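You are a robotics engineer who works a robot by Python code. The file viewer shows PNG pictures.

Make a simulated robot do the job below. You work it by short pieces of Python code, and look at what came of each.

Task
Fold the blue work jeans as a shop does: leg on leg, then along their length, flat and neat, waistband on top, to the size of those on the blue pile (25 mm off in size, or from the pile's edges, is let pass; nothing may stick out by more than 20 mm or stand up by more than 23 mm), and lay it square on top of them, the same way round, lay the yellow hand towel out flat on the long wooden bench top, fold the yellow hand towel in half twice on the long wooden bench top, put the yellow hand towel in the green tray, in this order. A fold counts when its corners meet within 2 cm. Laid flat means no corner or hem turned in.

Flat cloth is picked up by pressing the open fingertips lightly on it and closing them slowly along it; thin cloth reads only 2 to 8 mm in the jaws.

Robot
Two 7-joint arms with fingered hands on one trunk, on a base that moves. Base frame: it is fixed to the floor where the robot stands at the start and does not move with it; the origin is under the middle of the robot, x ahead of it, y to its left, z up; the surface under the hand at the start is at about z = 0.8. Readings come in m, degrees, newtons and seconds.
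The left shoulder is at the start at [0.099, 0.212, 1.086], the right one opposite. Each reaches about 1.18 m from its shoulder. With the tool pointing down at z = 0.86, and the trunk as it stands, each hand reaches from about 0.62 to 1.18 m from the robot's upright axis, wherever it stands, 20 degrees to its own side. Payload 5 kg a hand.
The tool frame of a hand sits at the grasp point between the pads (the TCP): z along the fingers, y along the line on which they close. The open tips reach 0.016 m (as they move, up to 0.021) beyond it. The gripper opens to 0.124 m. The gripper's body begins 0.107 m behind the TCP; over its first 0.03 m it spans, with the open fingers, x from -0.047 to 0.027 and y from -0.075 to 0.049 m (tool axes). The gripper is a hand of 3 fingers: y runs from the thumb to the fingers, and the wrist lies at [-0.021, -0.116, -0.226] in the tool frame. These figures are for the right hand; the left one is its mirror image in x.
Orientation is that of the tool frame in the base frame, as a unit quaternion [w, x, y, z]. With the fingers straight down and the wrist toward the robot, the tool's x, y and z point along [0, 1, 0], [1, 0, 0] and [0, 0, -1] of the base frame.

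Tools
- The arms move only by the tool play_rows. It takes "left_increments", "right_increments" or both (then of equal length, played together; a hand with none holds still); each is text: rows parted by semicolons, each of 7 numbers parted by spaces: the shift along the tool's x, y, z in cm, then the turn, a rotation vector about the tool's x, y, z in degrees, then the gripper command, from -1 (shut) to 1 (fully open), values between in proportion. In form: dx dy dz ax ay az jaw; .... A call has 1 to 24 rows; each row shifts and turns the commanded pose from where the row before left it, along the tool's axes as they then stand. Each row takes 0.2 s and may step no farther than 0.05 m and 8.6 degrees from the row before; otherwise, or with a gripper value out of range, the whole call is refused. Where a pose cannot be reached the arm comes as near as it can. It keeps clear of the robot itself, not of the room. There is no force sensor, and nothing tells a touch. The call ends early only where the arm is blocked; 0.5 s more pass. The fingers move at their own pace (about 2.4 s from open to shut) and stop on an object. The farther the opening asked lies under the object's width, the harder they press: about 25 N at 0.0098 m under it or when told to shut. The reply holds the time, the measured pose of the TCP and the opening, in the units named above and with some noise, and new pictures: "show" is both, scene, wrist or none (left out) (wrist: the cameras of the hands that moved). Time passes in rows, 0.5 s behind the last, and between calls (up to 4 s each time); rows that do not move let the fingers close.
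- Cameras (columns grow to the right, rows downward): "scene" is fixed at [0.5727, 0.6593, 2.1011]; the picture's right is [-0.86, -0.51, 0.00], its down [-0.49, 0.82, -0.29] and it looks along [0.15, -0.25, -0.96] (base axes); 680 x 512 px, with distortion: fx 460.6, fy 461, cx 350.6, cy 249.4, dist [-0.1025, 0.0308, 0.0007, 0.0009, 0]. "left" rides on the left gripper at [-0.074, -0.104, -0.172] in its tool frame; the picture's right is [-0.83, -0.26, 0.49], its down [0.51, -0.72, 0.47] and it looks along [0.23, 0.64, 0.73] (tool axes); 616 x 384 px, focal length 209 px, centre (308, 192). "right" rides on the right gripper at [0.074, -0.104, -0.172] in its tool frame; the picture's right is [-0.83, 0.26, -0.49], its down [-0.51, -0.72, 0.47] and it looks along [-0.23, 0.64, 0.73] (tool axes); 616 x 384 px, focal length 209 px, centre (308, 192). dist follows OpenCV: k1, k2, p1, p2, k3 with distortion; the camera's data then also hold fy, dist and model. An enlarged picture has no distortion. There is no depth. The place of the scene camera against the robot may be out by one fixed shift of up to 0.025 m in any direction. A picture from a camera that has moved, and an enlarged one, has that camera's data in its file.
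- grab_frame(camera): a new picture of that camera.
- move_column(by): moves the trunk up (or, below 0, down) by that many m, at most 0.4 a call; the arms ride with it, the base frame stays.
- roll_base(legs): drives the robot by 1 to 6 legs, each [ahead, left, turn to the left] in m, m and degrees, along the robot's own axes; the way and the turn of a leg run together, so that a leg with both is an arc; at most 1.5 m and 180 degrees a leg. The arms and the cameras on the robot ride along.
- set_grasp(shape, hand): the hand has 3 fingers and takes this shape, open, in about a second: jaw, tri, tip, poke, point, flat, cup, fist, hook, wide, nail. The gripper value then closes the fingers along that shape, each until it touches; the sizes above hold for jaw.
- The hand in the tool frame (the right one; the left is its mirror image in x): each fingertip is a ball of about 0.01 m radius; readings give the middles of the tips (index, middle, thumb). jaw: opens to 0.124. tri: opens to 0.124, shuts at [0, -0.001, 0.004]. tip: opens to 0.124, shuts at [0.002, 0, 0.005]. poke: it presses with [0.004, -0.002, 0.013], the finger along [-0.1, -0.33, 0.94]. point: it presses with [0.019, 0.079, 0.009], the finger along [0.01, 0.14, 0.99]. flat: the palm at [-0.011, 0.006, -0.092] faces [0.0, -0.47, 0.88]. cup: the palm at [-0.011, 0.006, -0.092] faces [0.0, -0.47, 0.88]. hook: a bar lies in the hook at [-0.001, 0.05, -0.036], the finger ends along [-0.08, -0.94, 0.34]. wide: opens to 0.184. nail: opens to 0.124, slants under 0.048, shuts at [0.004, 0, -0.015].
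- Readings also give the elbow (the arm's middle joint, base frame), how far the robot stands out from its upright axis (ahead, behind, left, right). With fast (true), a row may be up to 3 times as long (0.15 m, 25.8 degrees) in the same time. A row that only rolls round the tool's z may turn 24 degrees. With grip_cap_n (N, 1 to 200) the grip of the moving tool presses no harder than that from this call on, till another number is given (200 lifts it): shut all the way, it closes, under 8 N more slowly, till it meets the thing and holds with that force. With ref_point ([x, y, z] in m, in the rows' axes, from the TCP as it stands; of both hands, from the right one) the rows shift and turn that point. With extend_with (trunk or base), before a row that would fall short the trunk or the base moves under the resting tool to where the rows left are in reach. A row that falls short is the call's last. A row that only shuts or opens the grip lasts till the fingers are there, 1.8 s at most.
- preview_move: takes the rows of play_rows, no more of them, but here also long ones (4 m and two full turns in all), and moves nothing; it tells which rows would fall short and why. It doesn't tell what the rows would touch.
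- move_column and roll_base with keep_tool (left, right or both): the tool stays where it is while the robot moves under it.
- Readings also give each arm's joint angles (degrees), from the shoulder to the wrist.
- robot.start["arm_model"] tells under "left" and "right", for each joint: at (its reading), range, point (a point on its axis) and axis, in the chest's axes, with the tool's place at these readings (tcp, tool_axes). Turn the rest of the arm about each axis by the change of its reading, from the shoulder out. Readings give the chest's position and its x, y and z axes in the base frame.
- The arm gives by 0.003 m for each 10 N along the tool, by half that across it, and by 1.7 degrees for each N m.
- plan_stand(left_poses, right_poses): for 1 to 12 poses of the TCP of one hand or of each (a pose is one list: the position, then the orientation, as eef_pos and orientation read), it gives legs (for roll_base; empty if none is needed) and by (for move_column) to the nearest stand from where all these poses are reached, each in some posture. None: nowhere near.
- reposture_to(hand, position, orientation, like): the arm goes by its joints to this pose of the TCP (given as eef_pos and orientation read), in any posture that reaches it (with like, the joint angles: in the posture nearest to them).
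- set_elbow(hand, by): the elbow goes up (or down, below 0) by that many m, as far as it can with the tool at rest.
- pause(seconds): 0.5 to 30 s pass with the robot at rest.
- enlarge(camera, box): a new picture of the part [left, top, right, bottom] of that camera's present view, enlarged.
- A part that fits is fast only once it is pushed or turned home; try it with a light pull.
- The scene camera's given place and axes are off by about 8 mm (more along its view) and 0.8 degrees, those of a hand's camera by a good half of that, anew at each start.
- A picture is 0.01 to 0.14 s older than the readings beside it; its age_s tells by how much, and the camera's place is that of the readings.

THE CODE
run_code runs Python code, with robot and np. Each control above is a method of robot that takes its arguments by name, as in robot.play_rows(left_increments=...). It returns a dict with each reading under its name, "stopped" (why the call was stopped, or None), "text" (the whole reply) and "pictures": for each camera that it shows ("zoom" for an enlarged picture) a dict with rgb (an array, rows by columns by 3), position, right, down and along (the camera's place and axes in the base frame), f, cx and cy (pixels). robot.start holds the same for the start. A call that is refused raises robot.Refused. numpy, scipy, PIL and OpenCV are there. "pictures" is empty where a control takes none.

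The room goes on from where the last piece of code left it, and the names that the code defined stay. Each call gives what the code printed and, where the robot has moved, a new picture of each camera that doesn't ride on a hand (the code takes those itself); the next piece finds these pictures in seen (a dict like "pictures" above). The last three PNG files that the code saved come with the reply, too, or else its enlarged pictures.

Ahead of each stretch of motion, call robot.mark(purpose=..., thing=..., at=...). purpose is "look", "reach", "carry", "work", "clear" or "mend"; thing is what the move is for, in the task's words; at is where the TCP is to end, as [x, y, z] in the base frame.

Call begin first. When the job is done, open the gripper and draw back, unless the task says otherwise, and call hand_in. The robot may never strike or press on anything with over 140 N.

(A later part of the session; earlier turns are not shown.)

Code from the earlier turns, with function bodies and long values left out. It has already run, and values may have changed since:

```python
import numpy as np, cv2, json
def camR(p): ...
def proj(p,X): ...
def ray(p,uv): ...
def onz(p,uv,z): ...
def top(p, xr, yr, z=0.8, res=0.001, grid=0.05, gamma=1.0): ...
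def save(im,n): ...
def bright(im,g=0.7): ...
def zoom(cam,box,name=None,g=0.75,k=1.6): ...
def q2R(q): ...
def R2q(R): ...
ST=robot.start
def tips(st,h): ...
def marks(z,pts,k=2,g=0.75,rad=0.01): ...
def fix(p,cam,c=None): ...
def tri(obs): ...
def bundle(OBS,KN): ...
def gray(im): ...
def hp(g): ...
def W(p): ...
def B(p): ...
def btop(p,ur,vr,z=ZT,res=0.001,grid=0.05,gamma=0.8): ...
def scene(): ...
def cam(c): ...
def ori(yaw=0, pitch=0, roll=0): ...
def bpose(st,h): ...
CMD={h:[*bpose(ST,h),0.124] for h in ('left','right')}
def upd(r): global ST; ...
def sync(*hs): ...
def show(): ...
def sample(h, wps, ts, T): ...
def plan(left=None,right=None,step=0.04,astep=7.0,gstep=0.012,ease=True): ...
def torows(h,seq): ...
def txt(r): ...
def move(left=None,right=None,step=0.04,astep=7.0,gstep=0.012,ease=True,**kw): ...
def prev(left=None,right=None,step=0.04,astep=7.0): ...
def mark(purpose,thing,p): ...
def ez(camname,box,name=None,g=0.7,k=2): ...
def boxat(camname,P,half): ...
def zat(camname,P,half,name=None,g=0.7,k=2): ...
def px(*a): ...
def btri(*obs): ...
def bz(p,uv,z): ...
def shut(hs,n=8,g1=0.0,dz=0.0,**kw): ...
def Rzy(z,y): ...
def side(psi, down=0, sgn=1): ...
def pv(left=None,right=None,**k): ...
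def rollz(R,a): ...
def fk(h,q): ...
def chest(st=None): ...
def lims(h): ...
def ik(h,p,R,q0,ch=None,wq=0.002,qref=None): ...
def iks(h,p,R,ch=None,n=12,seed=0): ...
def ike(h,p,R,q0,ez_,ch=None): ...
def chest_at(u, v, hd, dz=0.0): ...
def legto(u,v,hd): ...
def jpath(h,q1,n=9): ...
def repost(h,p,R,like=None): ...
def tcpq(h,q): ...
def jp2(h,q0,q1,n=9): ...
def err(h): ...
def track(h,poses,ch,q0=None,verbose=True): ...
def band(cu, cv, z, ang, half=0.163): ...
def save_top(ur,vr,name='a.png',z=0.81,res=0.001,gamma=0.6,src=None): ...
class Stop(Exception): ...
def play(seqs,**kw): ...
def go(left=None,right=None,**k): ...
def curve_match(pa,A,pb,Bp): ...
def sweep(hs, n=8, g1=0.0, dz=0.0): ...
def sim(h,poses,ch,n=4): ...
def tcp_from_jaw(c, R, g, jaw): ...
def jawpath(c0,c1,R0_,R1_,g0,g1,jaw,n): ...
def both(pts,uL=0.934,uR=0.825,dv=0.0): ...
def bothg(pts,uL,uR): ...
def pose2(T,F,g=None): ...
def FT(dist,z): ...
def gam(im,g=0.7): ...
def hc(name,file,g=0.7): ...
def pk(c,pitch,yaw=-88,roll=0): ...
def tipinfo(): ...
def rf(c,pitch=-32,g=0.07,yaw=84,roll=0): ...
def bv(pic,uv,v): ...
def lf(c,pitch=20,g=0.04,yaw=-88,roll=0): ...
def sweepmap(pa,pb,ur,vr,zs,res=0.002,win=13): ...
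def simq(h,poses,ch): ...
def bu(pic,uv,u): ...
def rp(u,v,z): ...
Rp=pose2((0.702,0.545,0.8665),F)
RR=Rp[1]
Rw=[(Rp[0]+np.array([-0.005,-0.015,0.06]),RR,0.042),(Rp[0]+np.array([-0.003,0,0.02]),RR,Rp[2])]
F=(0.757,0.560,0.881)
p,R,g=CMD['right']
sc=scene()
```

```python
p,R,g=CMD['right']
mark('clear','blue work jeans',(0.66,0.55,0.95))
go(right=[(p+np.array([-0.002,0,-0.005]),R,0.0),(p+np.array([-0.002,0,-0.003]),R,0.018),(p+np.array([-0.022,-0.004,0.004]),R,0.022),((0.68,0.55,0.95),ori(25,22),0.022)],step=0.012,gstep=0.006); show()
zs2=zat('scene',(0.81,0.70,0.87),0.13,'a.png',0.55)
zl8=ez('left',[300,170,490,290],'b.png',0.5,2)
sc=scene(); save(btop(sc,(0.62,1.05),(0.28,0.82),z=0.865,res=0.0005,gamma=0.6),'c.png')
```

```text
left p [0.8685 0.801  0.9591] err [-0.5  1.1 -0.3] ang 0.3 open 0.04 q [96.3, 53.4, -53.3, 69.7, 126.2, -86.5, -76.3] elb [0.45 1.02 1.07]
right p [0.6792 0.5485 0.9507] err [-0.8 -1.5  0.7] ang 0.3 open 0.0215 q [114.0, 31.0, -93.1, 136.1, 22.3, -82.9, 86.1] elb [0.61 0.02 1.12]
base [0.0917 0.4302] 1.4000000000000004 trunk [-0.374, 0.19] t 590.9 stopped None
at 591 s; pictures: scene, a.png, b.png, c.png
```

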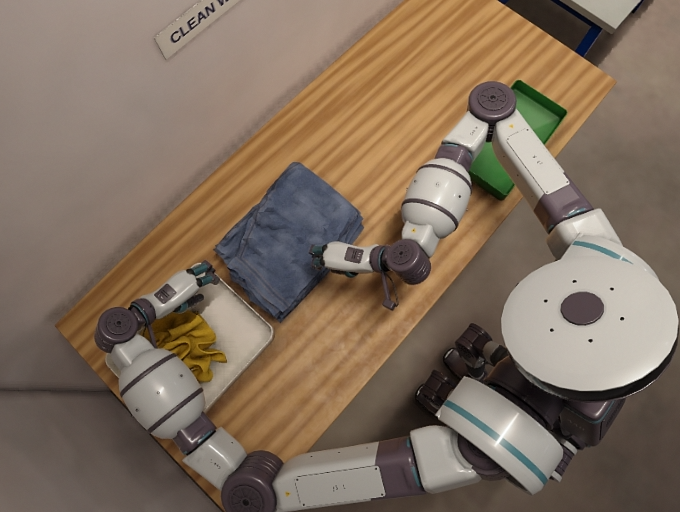

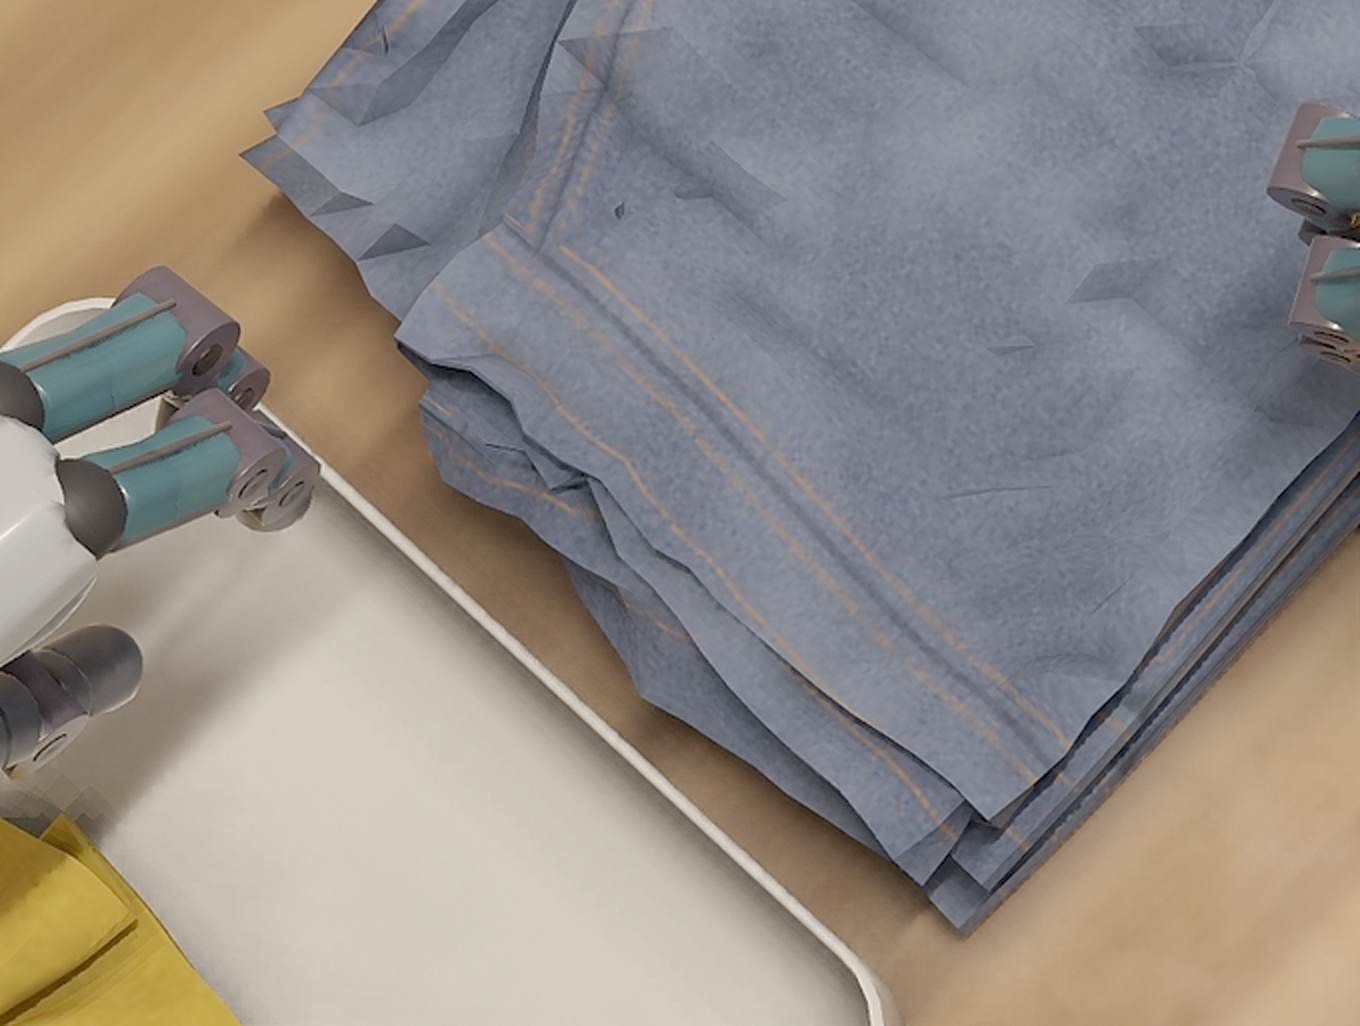

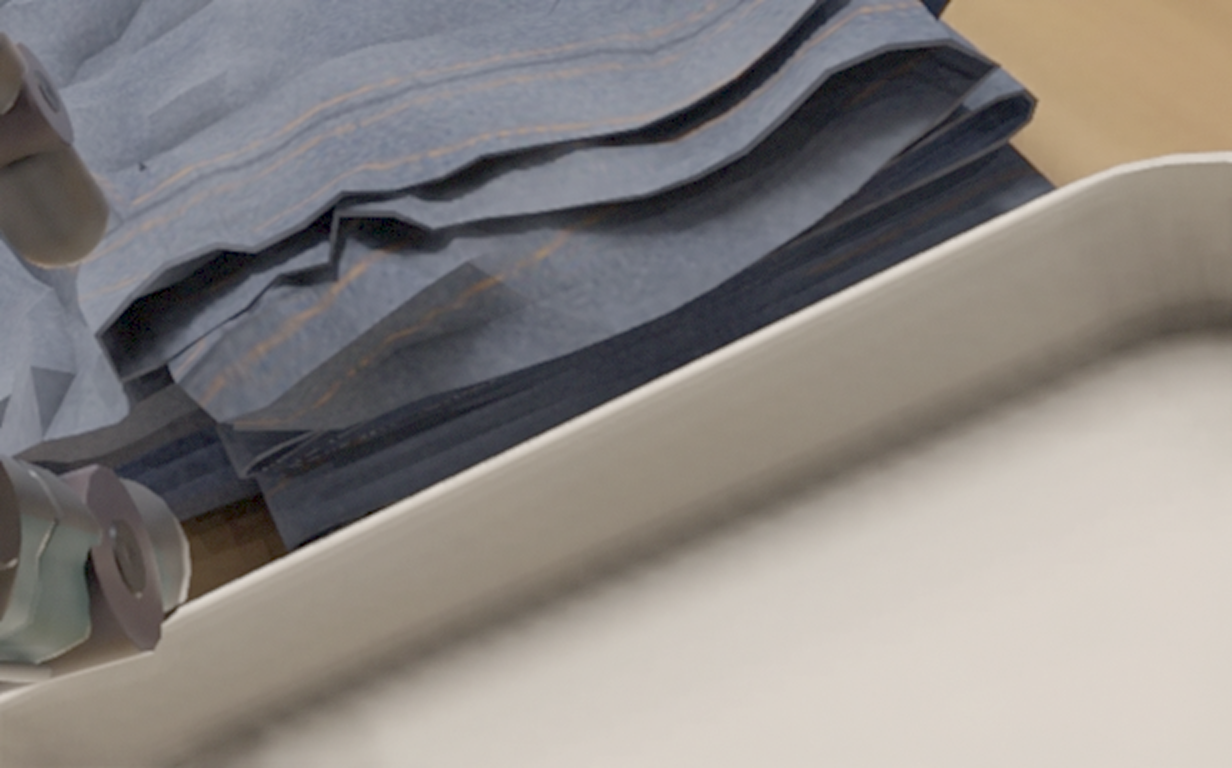

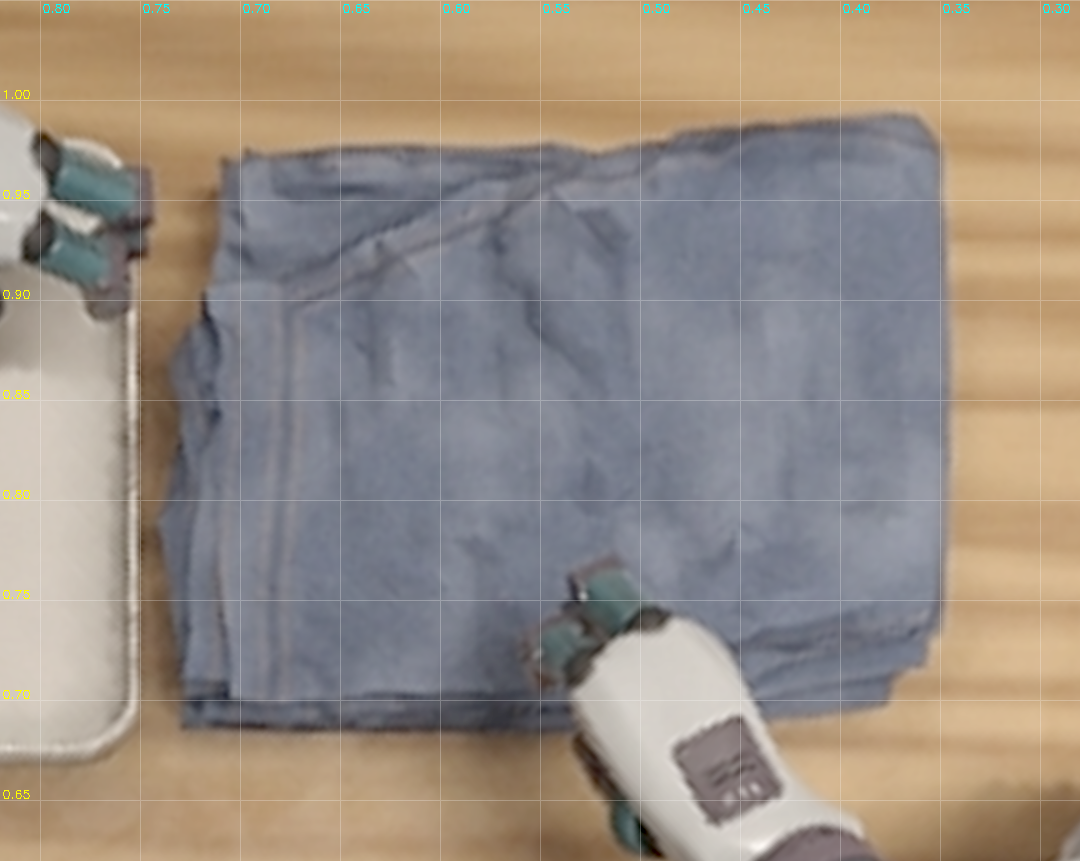

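```python
print('tip',btri((zs2,(643,697)),(zl8,(640,326))))
print('bulge',btri((zs2,(443,478)),(zl8,(228,425))))
print('bulge2',btri((zs2,(525,522)),(zl8,(345,333))))
print('far',btri((zs2,(419,402)),(zl8,(168,362))))
print('L2 near',btri((zs2,(922,884)),(zl8,(1002,66))))
print('upper far',btri((zs2,(396,335)),(zl8,(100,335))))
for uv in [(643,697),(570,570),(750,762),(850,835),(443,478),(525,522),(922,884),(992,892),(965,935)]: print(uv,bz(zs2,uv,0.852).round(4))
for uv in [(350,425),(500,377),(640,326),(780,245),(880,172)]: print(uv,bz(zl8,uv,0.852).round(4))
```

```text
tip (array([0.7878, 0.7424, 0.8527]), [array([ 6., 12.]), array([-18.,   1.])])
bulge (array([0.8694, 0.7356, 0.8713]), [array([-12., -11.]), array([17., -4.])])
bulge2 (array([0.8398, 0.7295, 0.8754]), [array([-0., -0.]), array([0., 0.])])
far (array([0.8779, 0.7257, 0.8889]), [array([-1., -0.]), array([ 0., -0.])])
L2 near (array([0.7002, 0.7292, 0.8594]), [array([2., 9.]), array([-15.,   0.])])
upper far (array([0.8904, 0.7175, 0.899 ]), [array([2., 2.]), array([-3.,  1.])])
(643, 697) [0.7916 0.7413 0.852 ]
(570, 570) [0.8296 0.7304 0.852 ]
(750, 762) [0.759  0.7349 0.852 ]
(850, 835) [0.7265 0.7311 0.852 ]
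(443, 478) [0.8719 0.7354 0.852 ]
(525, 522) [0.8475 0.7293 0.852 ]
(922, 884) [0.704  0.7278 0.852 ]
(992, 892) [0.6892 0.7174 0.852 ]
(965, 935) [0.6867 0.7298 0.852 ]
(350, 425) [0.8514 0.7323 0.852 ]
(500, 377) [0.8155 0.7394 0.852 ]
(640, 326) [0.7844 0.7438 0.852 ]
(780, 245) [0.752  0.7407 0.852 ]
(880, 172) [0.7275 0.7348 0.852 ]
at 591 s; pictures: none, as the robot has not moved
```

```python
mark('mend','blue work jeans',(0.79,0.71,0.88))
U=0.788
def tf(tv,tz,fv,fz,u=U): return pose2((u,tv,tz),(u,fv,fz))
a=tf(0.747,0.873,0.675,0.905); 
go(left=[(a[0]+np.array([0.02,0.02,0.035]),a[1],0.05),a],step=0.02)
go(left=[tf(0.742,0.857,0.675,0.898)],step=0.005,astep=2); print(err('left').round(4),[B(t).round(4) for t in tips(ST,'left')])
go(left=[tf(0.735,0.855,0.675,0.898)],step=0.004,astep=2); print(err('left').round(4),[B(t).round(4) for t in tips(ST,'left')])
zs2=zat('scene',(0.79,0.70,0.87),0.12,'a.png',0.55)
zl8=ez('left',[250,150,490,330],'b.png',0.5,2)
zr8=ez('right',[190,90,370,230],'c.png',0.55,2)
```

```text
[0.0002 0.0011 0.0001] [array([0.7794, 0.6774, 0.8973]), array([0.804 , 0.6763, 0.898 ]), array([0.7879, 0.7447, 0.8569])]
[ 0.0004  0.0014 -0.0003] [array([0.7797, 0.6798, 0.8967]), array([0.8044, 0.678 , 0.8973]), array([0.7878, 0.7326, 0.858 ])]
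at 596 s; pictures: scene, a.png, b.png, c.png
```

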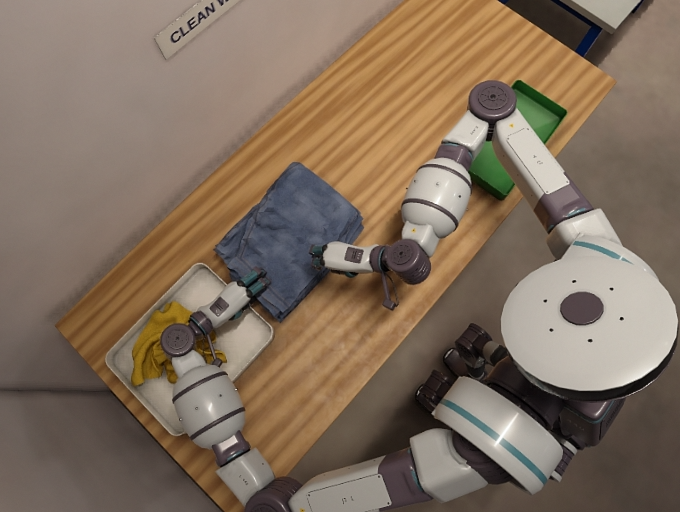

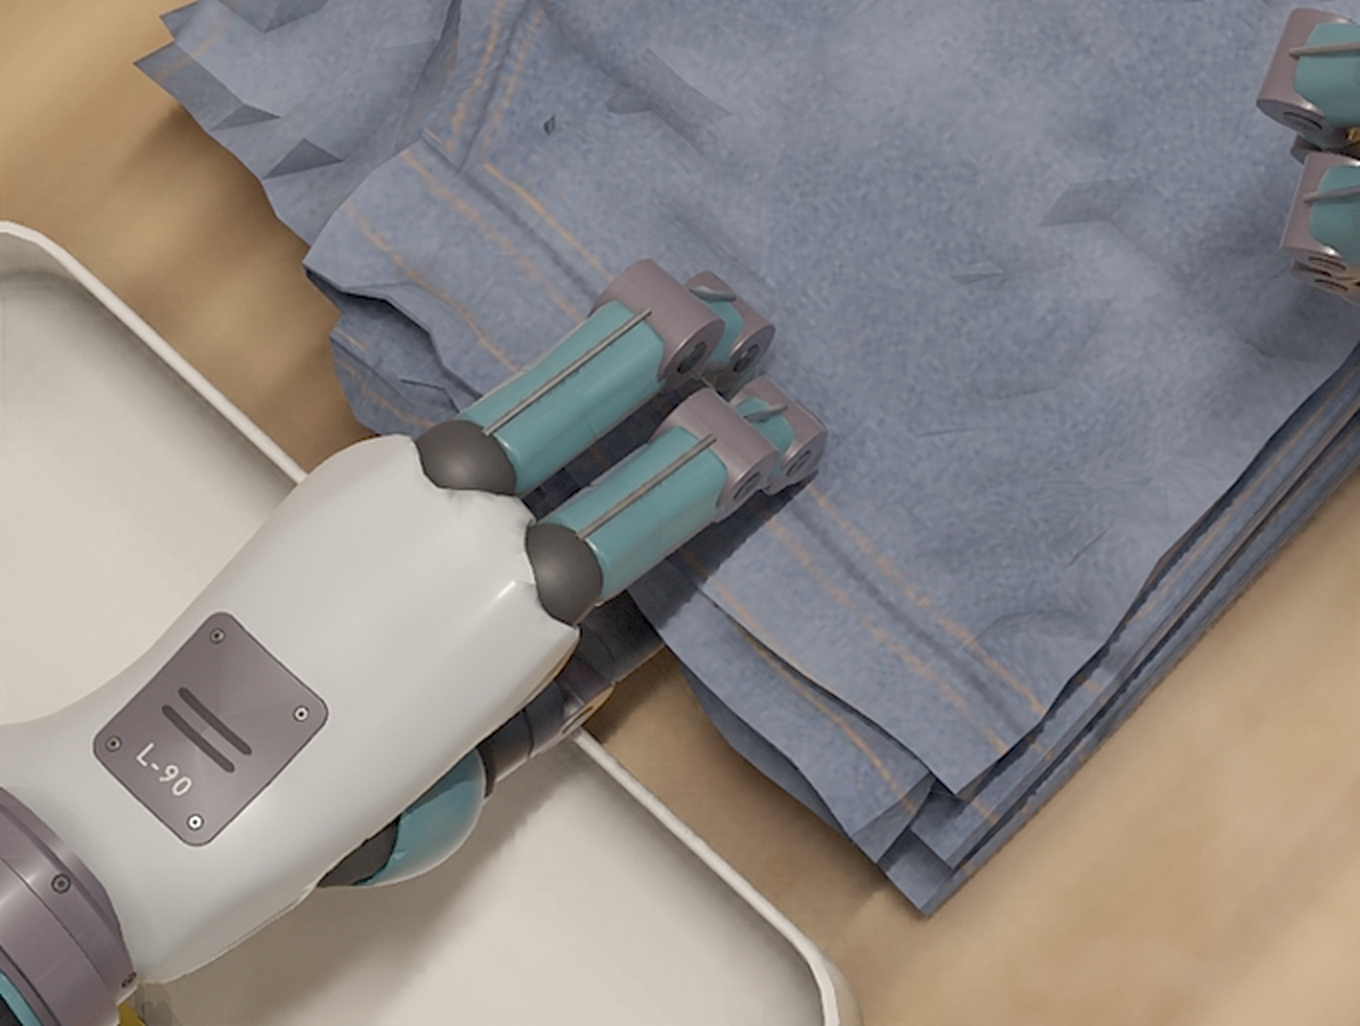

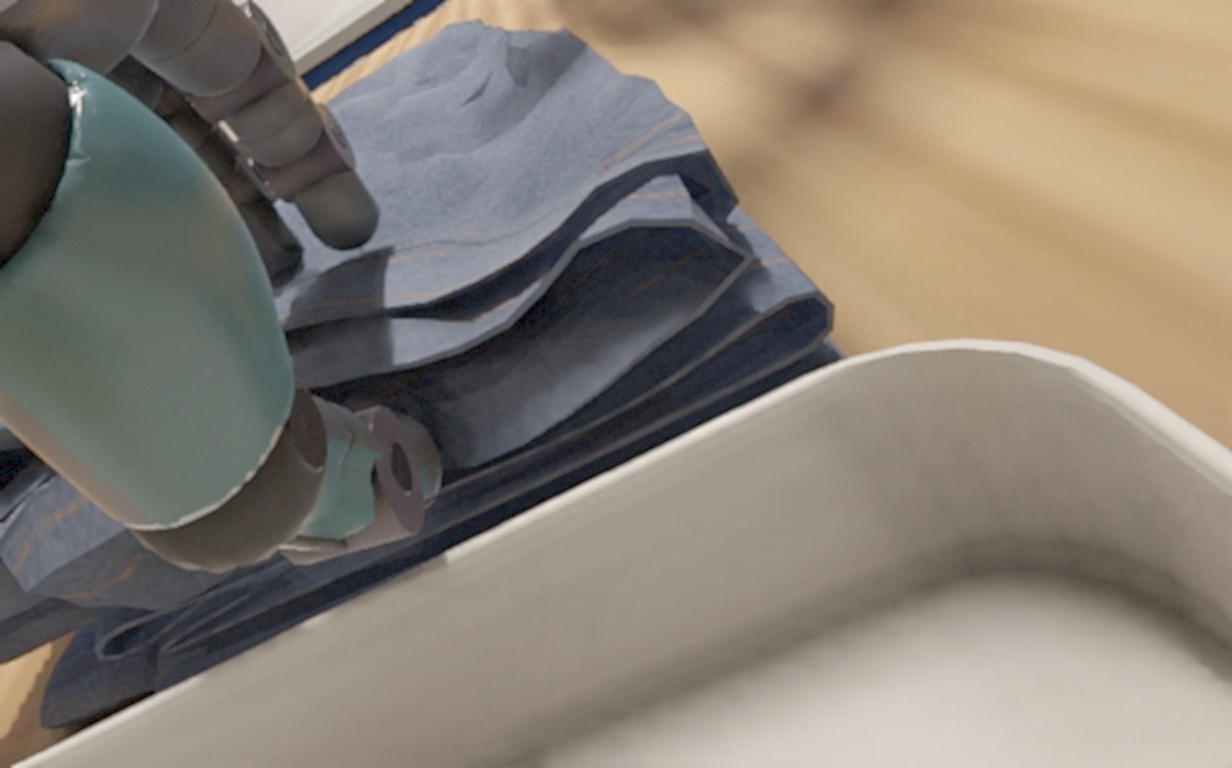

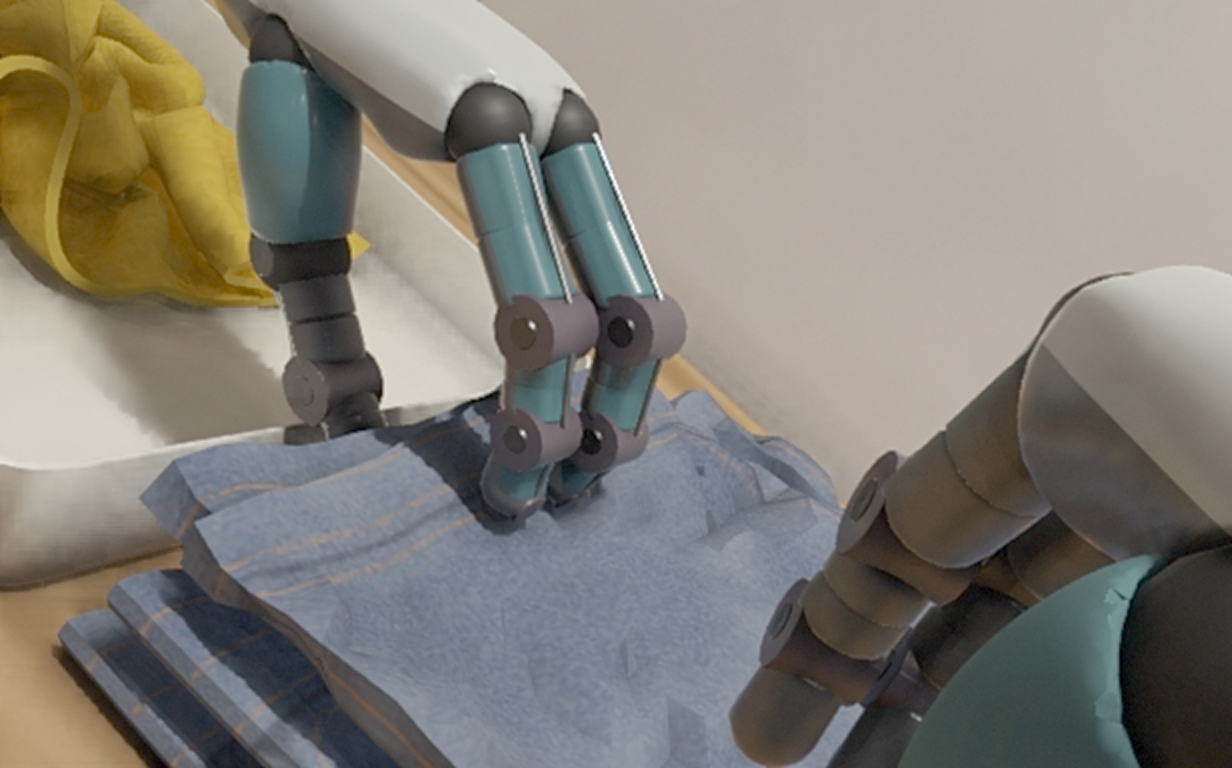

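```python
go(left=[tf(0.727,0.860,0.670,0.890),tf(0.718,0.863,0.675,0.889),tf(0.712,0.864,0.680,0.889)],step=0.004,astep=3,gstep=0.005); print(err('left').round(4),[B(t).round(4) for t in tips(ST,'left')]); show()
zs2=zat('scene',(0.79,0.70,0.87),0.12,'a.png',0.55)
zl8=ez('left',[250,150,490,330],'b.png',0.5,2)
zr8=ez('right',[190,90,370,230],'c.png',0.55,2)
```

```text
[0.0002 0.0023 0.0018] [array([0.7803, 0.686 , 0.8883]), array([0.8047, 0.6837, 0.8901]), array([0.7873, 0.7102, 0.8701])]
left p [0.7882 0.7009 0.8814] err [0.2 2.3 1.8] ang 0.2 open 0.0192 q [77.3, 56.7, -49.1, 83.9, 144.2, -73.2, -86.8] elb [0.38 1.03 1.  ]
right p [0.679  0.5486 0.9512] err [-1.  -1.4  1.2] ang 0.3 open 0.0215 q [114.8, 31.0, -93.6, 136.2, 22.4, -82.7, 86.6] elb [0.61 0.02 1.13]
base [0.0917 0.4302] 1.4000000000000004 trunk [-0.374, 0.19] t 598.1 stopped None
at 598 s; pictures: scene, a.png, b.png, c.png
```

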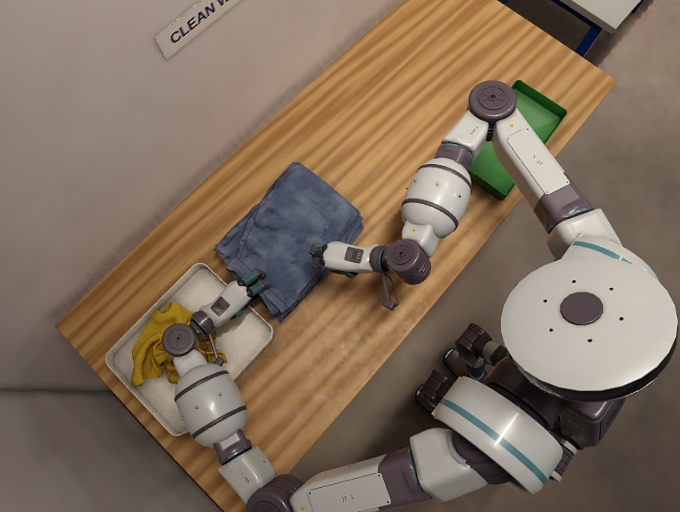

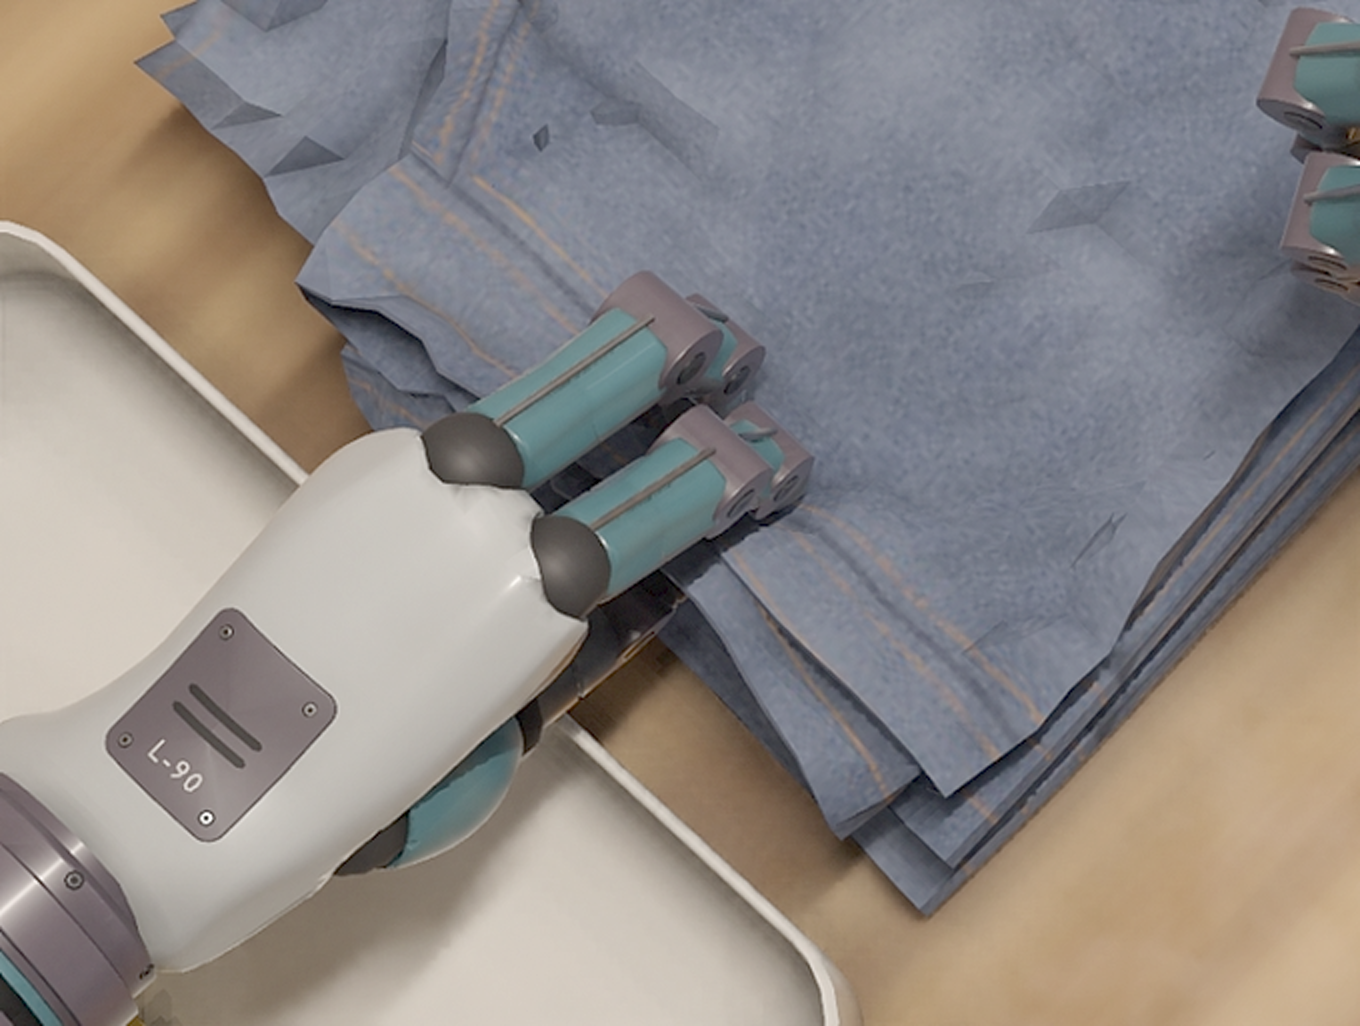

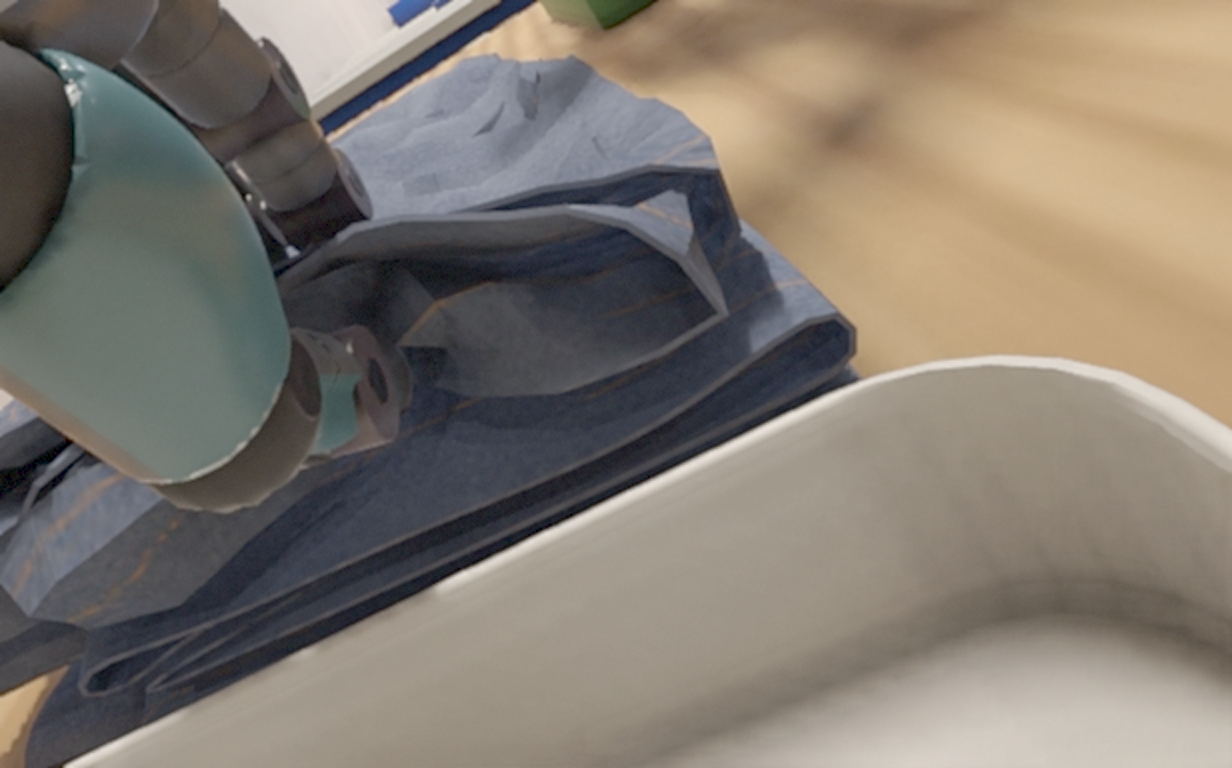

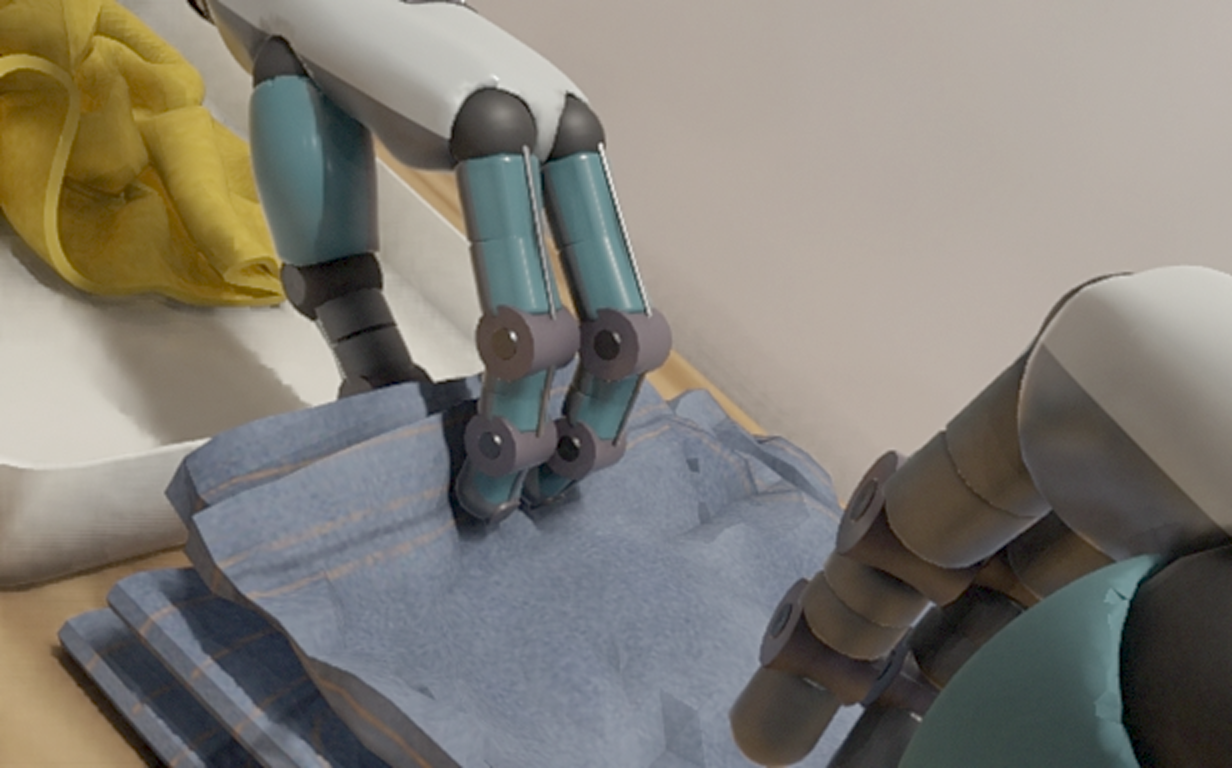

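```python
go(left=[tf(0.725,0.869,0.682,0.889),tf(0.745,0.872,0.684,0.892)],step=0.006,astep=4,gstep=0.008)
zl7=ez('left',[250,150,490,330],None,0.5,2)
go(left=[tf(0.755,0.895,0.690,0.915),tf(0.772,0.895,0.704,0.912),tf(0.774,0.866,0.705,0.882)],step=0.012,astep=4); print(err('left').round(4),[B(t).round(4) for t in tips(ST,'left')])
mark('clear','blue work jeans',(0.84,0.80,0.96))
go(left=[tf(0.776,0.90,0.707,0.917),lf((0.86,0.77,0.965))],step=0.025); show()
zs2=zat('scene',(0.81,0.70,0.87),0.13,'a.png',0.55)
zl8=ez('left',[300,170,490,290],'b.png',0.5,2)
zr8=ez('right',[190,90,370,230],'c.png',0.55,2)
```

```text
[0.0004 0.0004 0.0032] [array([0.7808, 0.7068, 0.8853]), array([0.8034, 0.7055, 0.8854]), array([0.7878, 0.7746, 0.8686])]
left p [0.8591 0.8004 0.9596] err [0.2 0.5 0.2] ang 0.4 open 0.0401 q [95.8, 54.6, -53.2, 71.8, 126.6, -86.3, -75.6] elb [0.44 1.03 1.07]
right p [0.6785 0.5492 0.9487] err [-1.5 -0.8 -1.3] ang 0.3 open 0.0215 q [114.7, 31.0, -93.6, 136.1, 22.3, -82.7, 86.6] elb [0.61 0.01 1.13]
base [0.0917 0.4302] 1.4000000000000004 trunk [-0.374, 0.19] t 604.2 stopped None
at 604 s; pictures: scene, a.png, b.png, c.png
```

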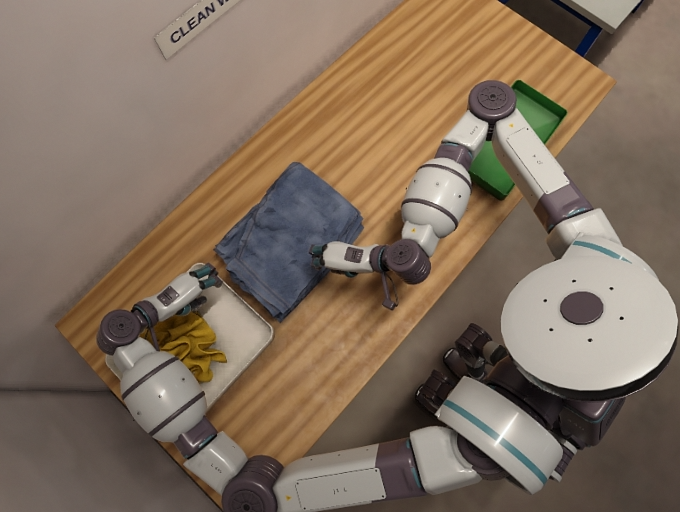

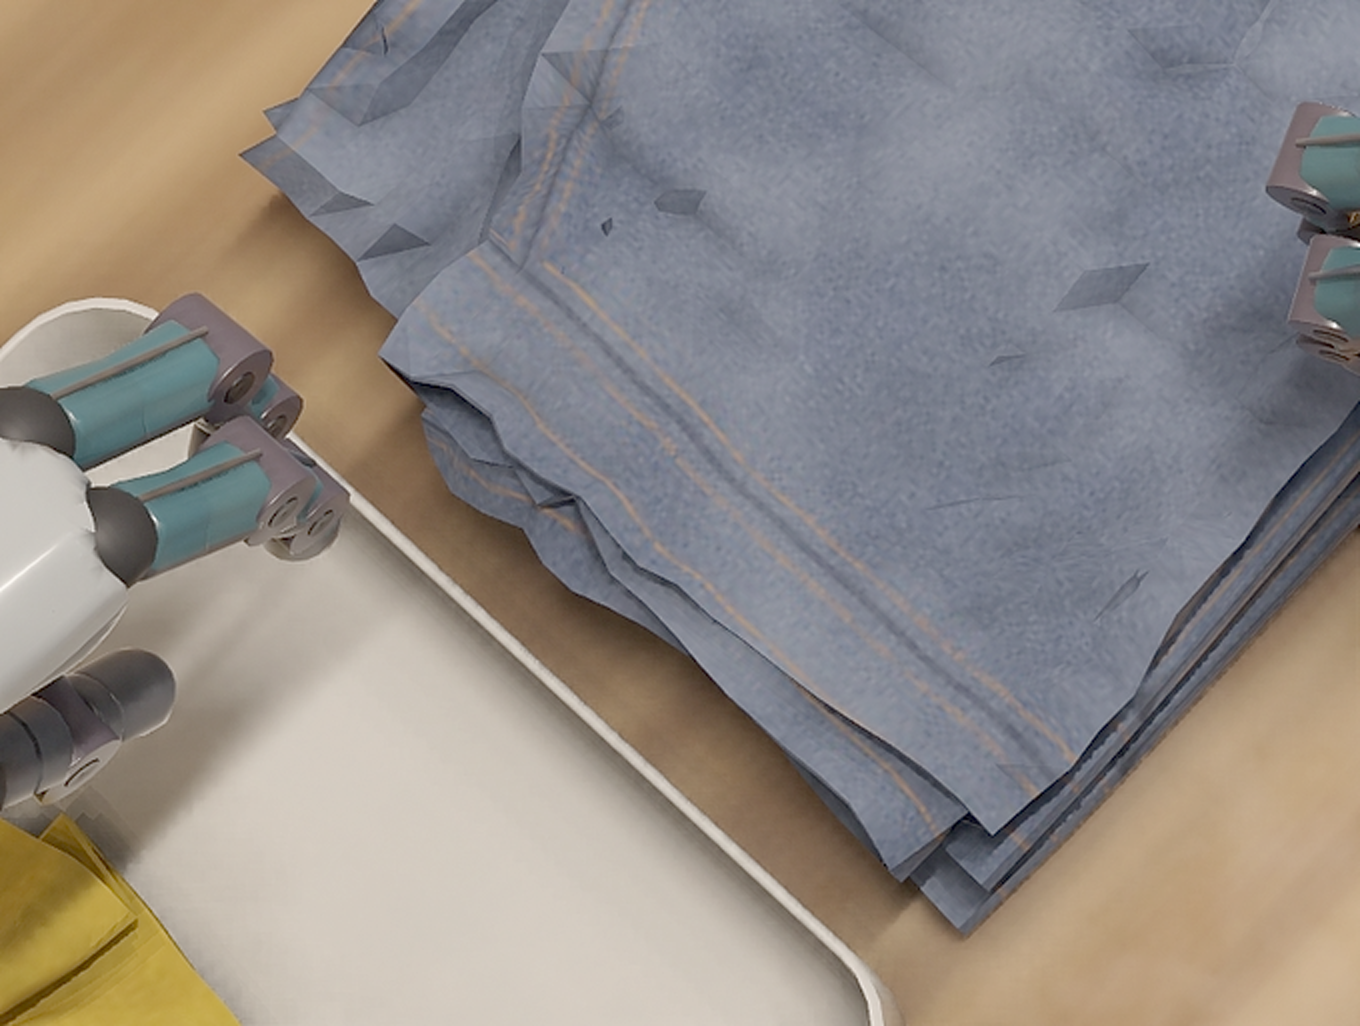

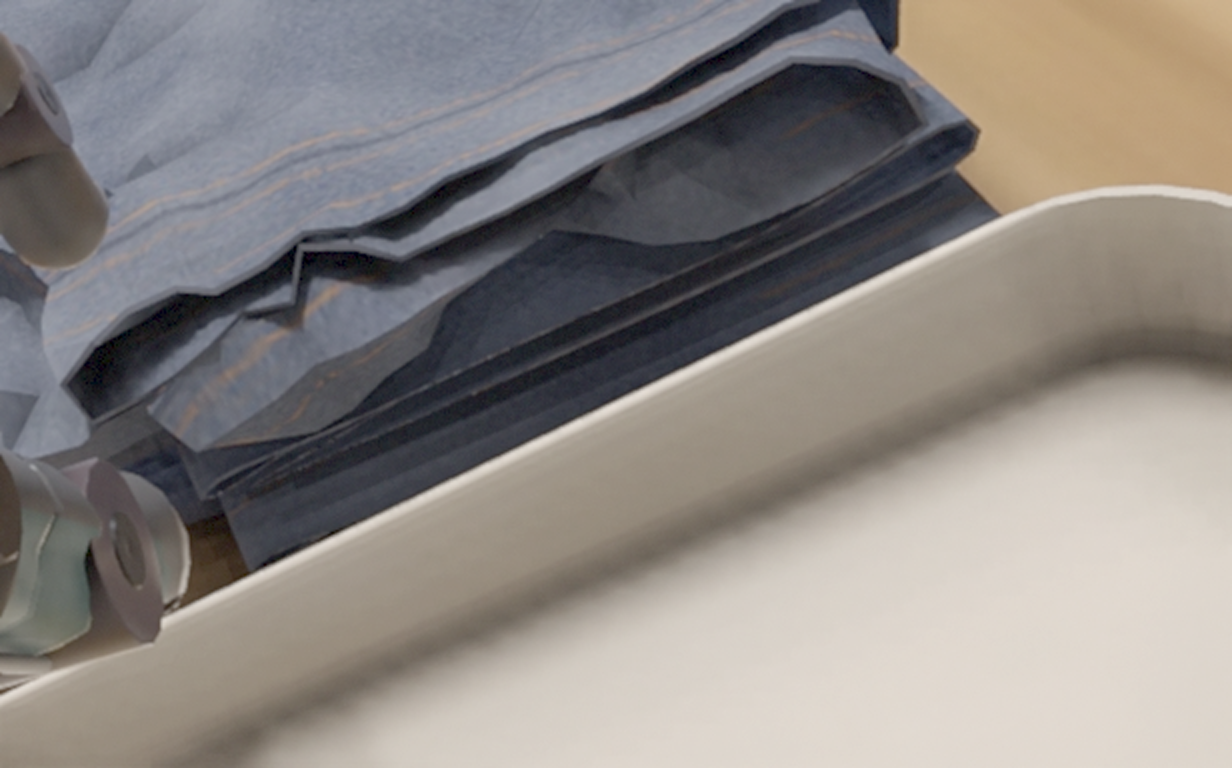

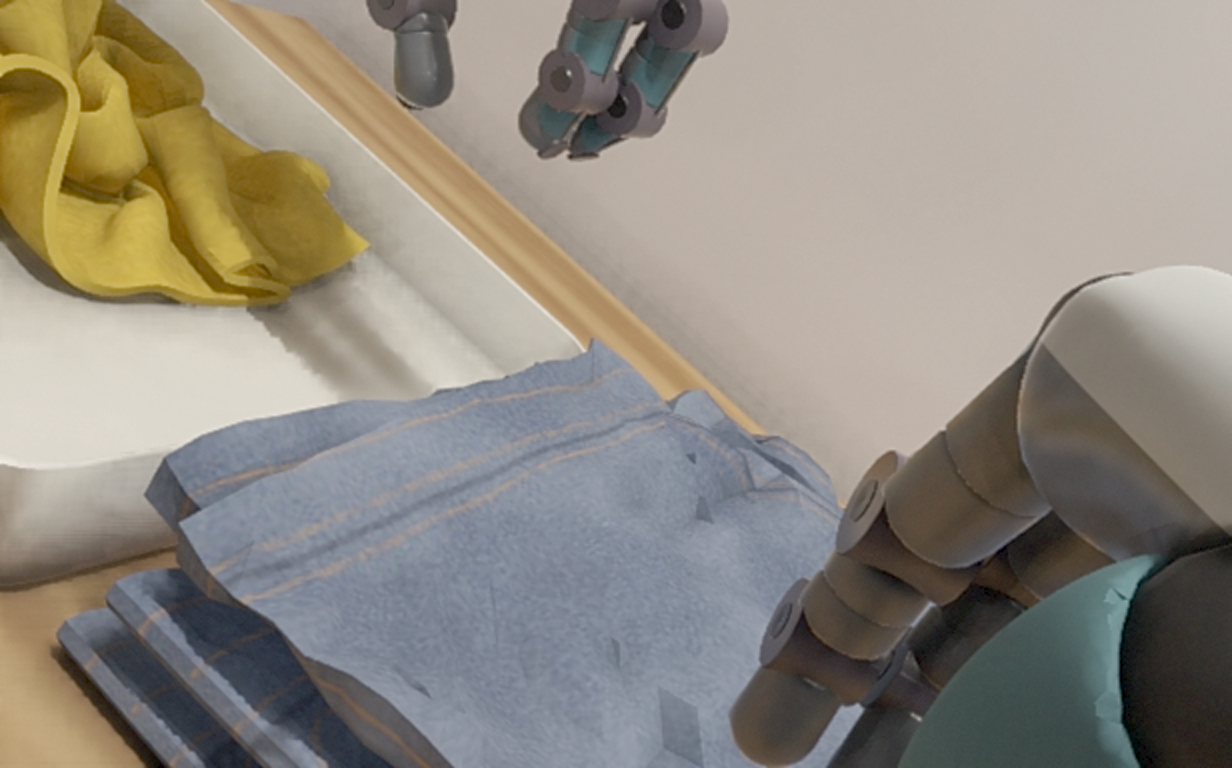

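```python
for uv in [(452,492),(575,592),(700,665),(800,770),(905,882),(379,355)]: print(uv,bz(zs2,uv,0.87).round(4))
print(btri((zs2,(379,355)),(zl8,(65,385)),(zr8,(594,339))))
print(btri((zs2,(577,496)),(zl8,(300,240))))
print(btri((zs2,(992,835)),(zr8,(180,523))))
print(btri((zs2,(892,868)),(zr8,(163,460)),(zl8,(905,85))))
z5=zat('scene',(0.83,0.55,0.87),0.2,'a.png',0.6)
zl9=ez('left',[290,120,480,270],'b.png',0.5,2)
zr9=ez('right',[330,160,520,384],'c.png',0.55,2)
for pa,pb in ((z5,zl9),):
    us,vs,H,C=sweepmap(pa,pb,(0.70,0.98),(0.35,0.73),np.arange(0.866,0.916,0.002))
    print('v   ',' '.join('%3d'%round(v*100) for v in vs[5::10]))
    for i in range(5,len(us),10): print('%.2f'%us[i],' '.join(('%3d'%round((H[i,j]-0.8)*1000) if C[i,j]>0.55 else '  .') for j in range(5,len(vs),10)))
```

```text
(452, 492) [0.8612 0.7365 0.87  ]
(575, 592) [0.8188 0.7337 0.87  ]
(700, 665) [0.7815 0.7258 0.87  ]
(800, 770) [0.7434 0.7279 0.87  ]
(905, 882) [0.7036 0.7305 0.87  ]
(379, 355) [0.9017 0.7237 0.87  ]
(array([0.8893, 0.727 , 0.9   ]), [array([-6., 11.]), array([-1., -3.]), array([6., 4.])])
(array([0.828 , 0.7162, 0.895 ]), [array([0., 1.]), array([-1.,  0.])])
(array([0.6939, 0.7079, 0.8756]), [array([-0.,  2.]), array([3., 0.])])
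(array([0.7077, 0.7322, 0.871 ]), [array([-4.,  8.]), array([-1.,  5.]), array([-10.,  -5.])])
v     72  70  68  66  64  62  60  58  56  54  52  50  48  46  44  42  40  38  36
0.97   .   .   .   .   .   .   . 110   .   .   .   .   .   .   .   .   .   .   .
0.95   .   .   .   .   .   .   .   .   .   .   .   .   .   .   .   .   .   .   .
0.93   .   .   .   .   .  98   .   .   .   .   .   .   .   .   .   .   .   .   .
0.91   .   .   .   .   .   .   .   .   .   .   .   .   .   .   .   .   .   .   .
0.89  98  98   .   .   .   .   .   .   .   .   .   .   .   .   .   .   .   .  82
0.87  98  98   .   .   .   .   .   .   .  84   .  84  86  86  90   .  80  86  84
0.85  96  96  96   .   .  86   .  84  84  86  86  86  86  88  90   .   .  86   .
0.83  94  94  94  92  88  88  86  86  88  88  86  86  88  88  86   .   .   .   .
0.81   .  94  92  90  88  88  88  88  88  88  88  86   .  88  86   .   .  86  86
0.79  98  96   .  88  82   .   .   .  88  88  86  82  80  80   .   .  78   .   .
0.77  96  96   .   .  76   .  74  76  76   .   .   .  78  78  78   .   .   .   .
0.75  96   .   .   .  70  68  68  70  74   .   .   .   .   .   .  92  92   .   .
0.73   .   .   .   .  72  70  68   .   .   .   .   .   .   .   .  92   .   .   .
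0.71   .   .   .   .  74  74  76  78   .   .   .   .   .   .   .   .   .   .   .
at 604 s; pictures: a.png, b.png, c.png
```

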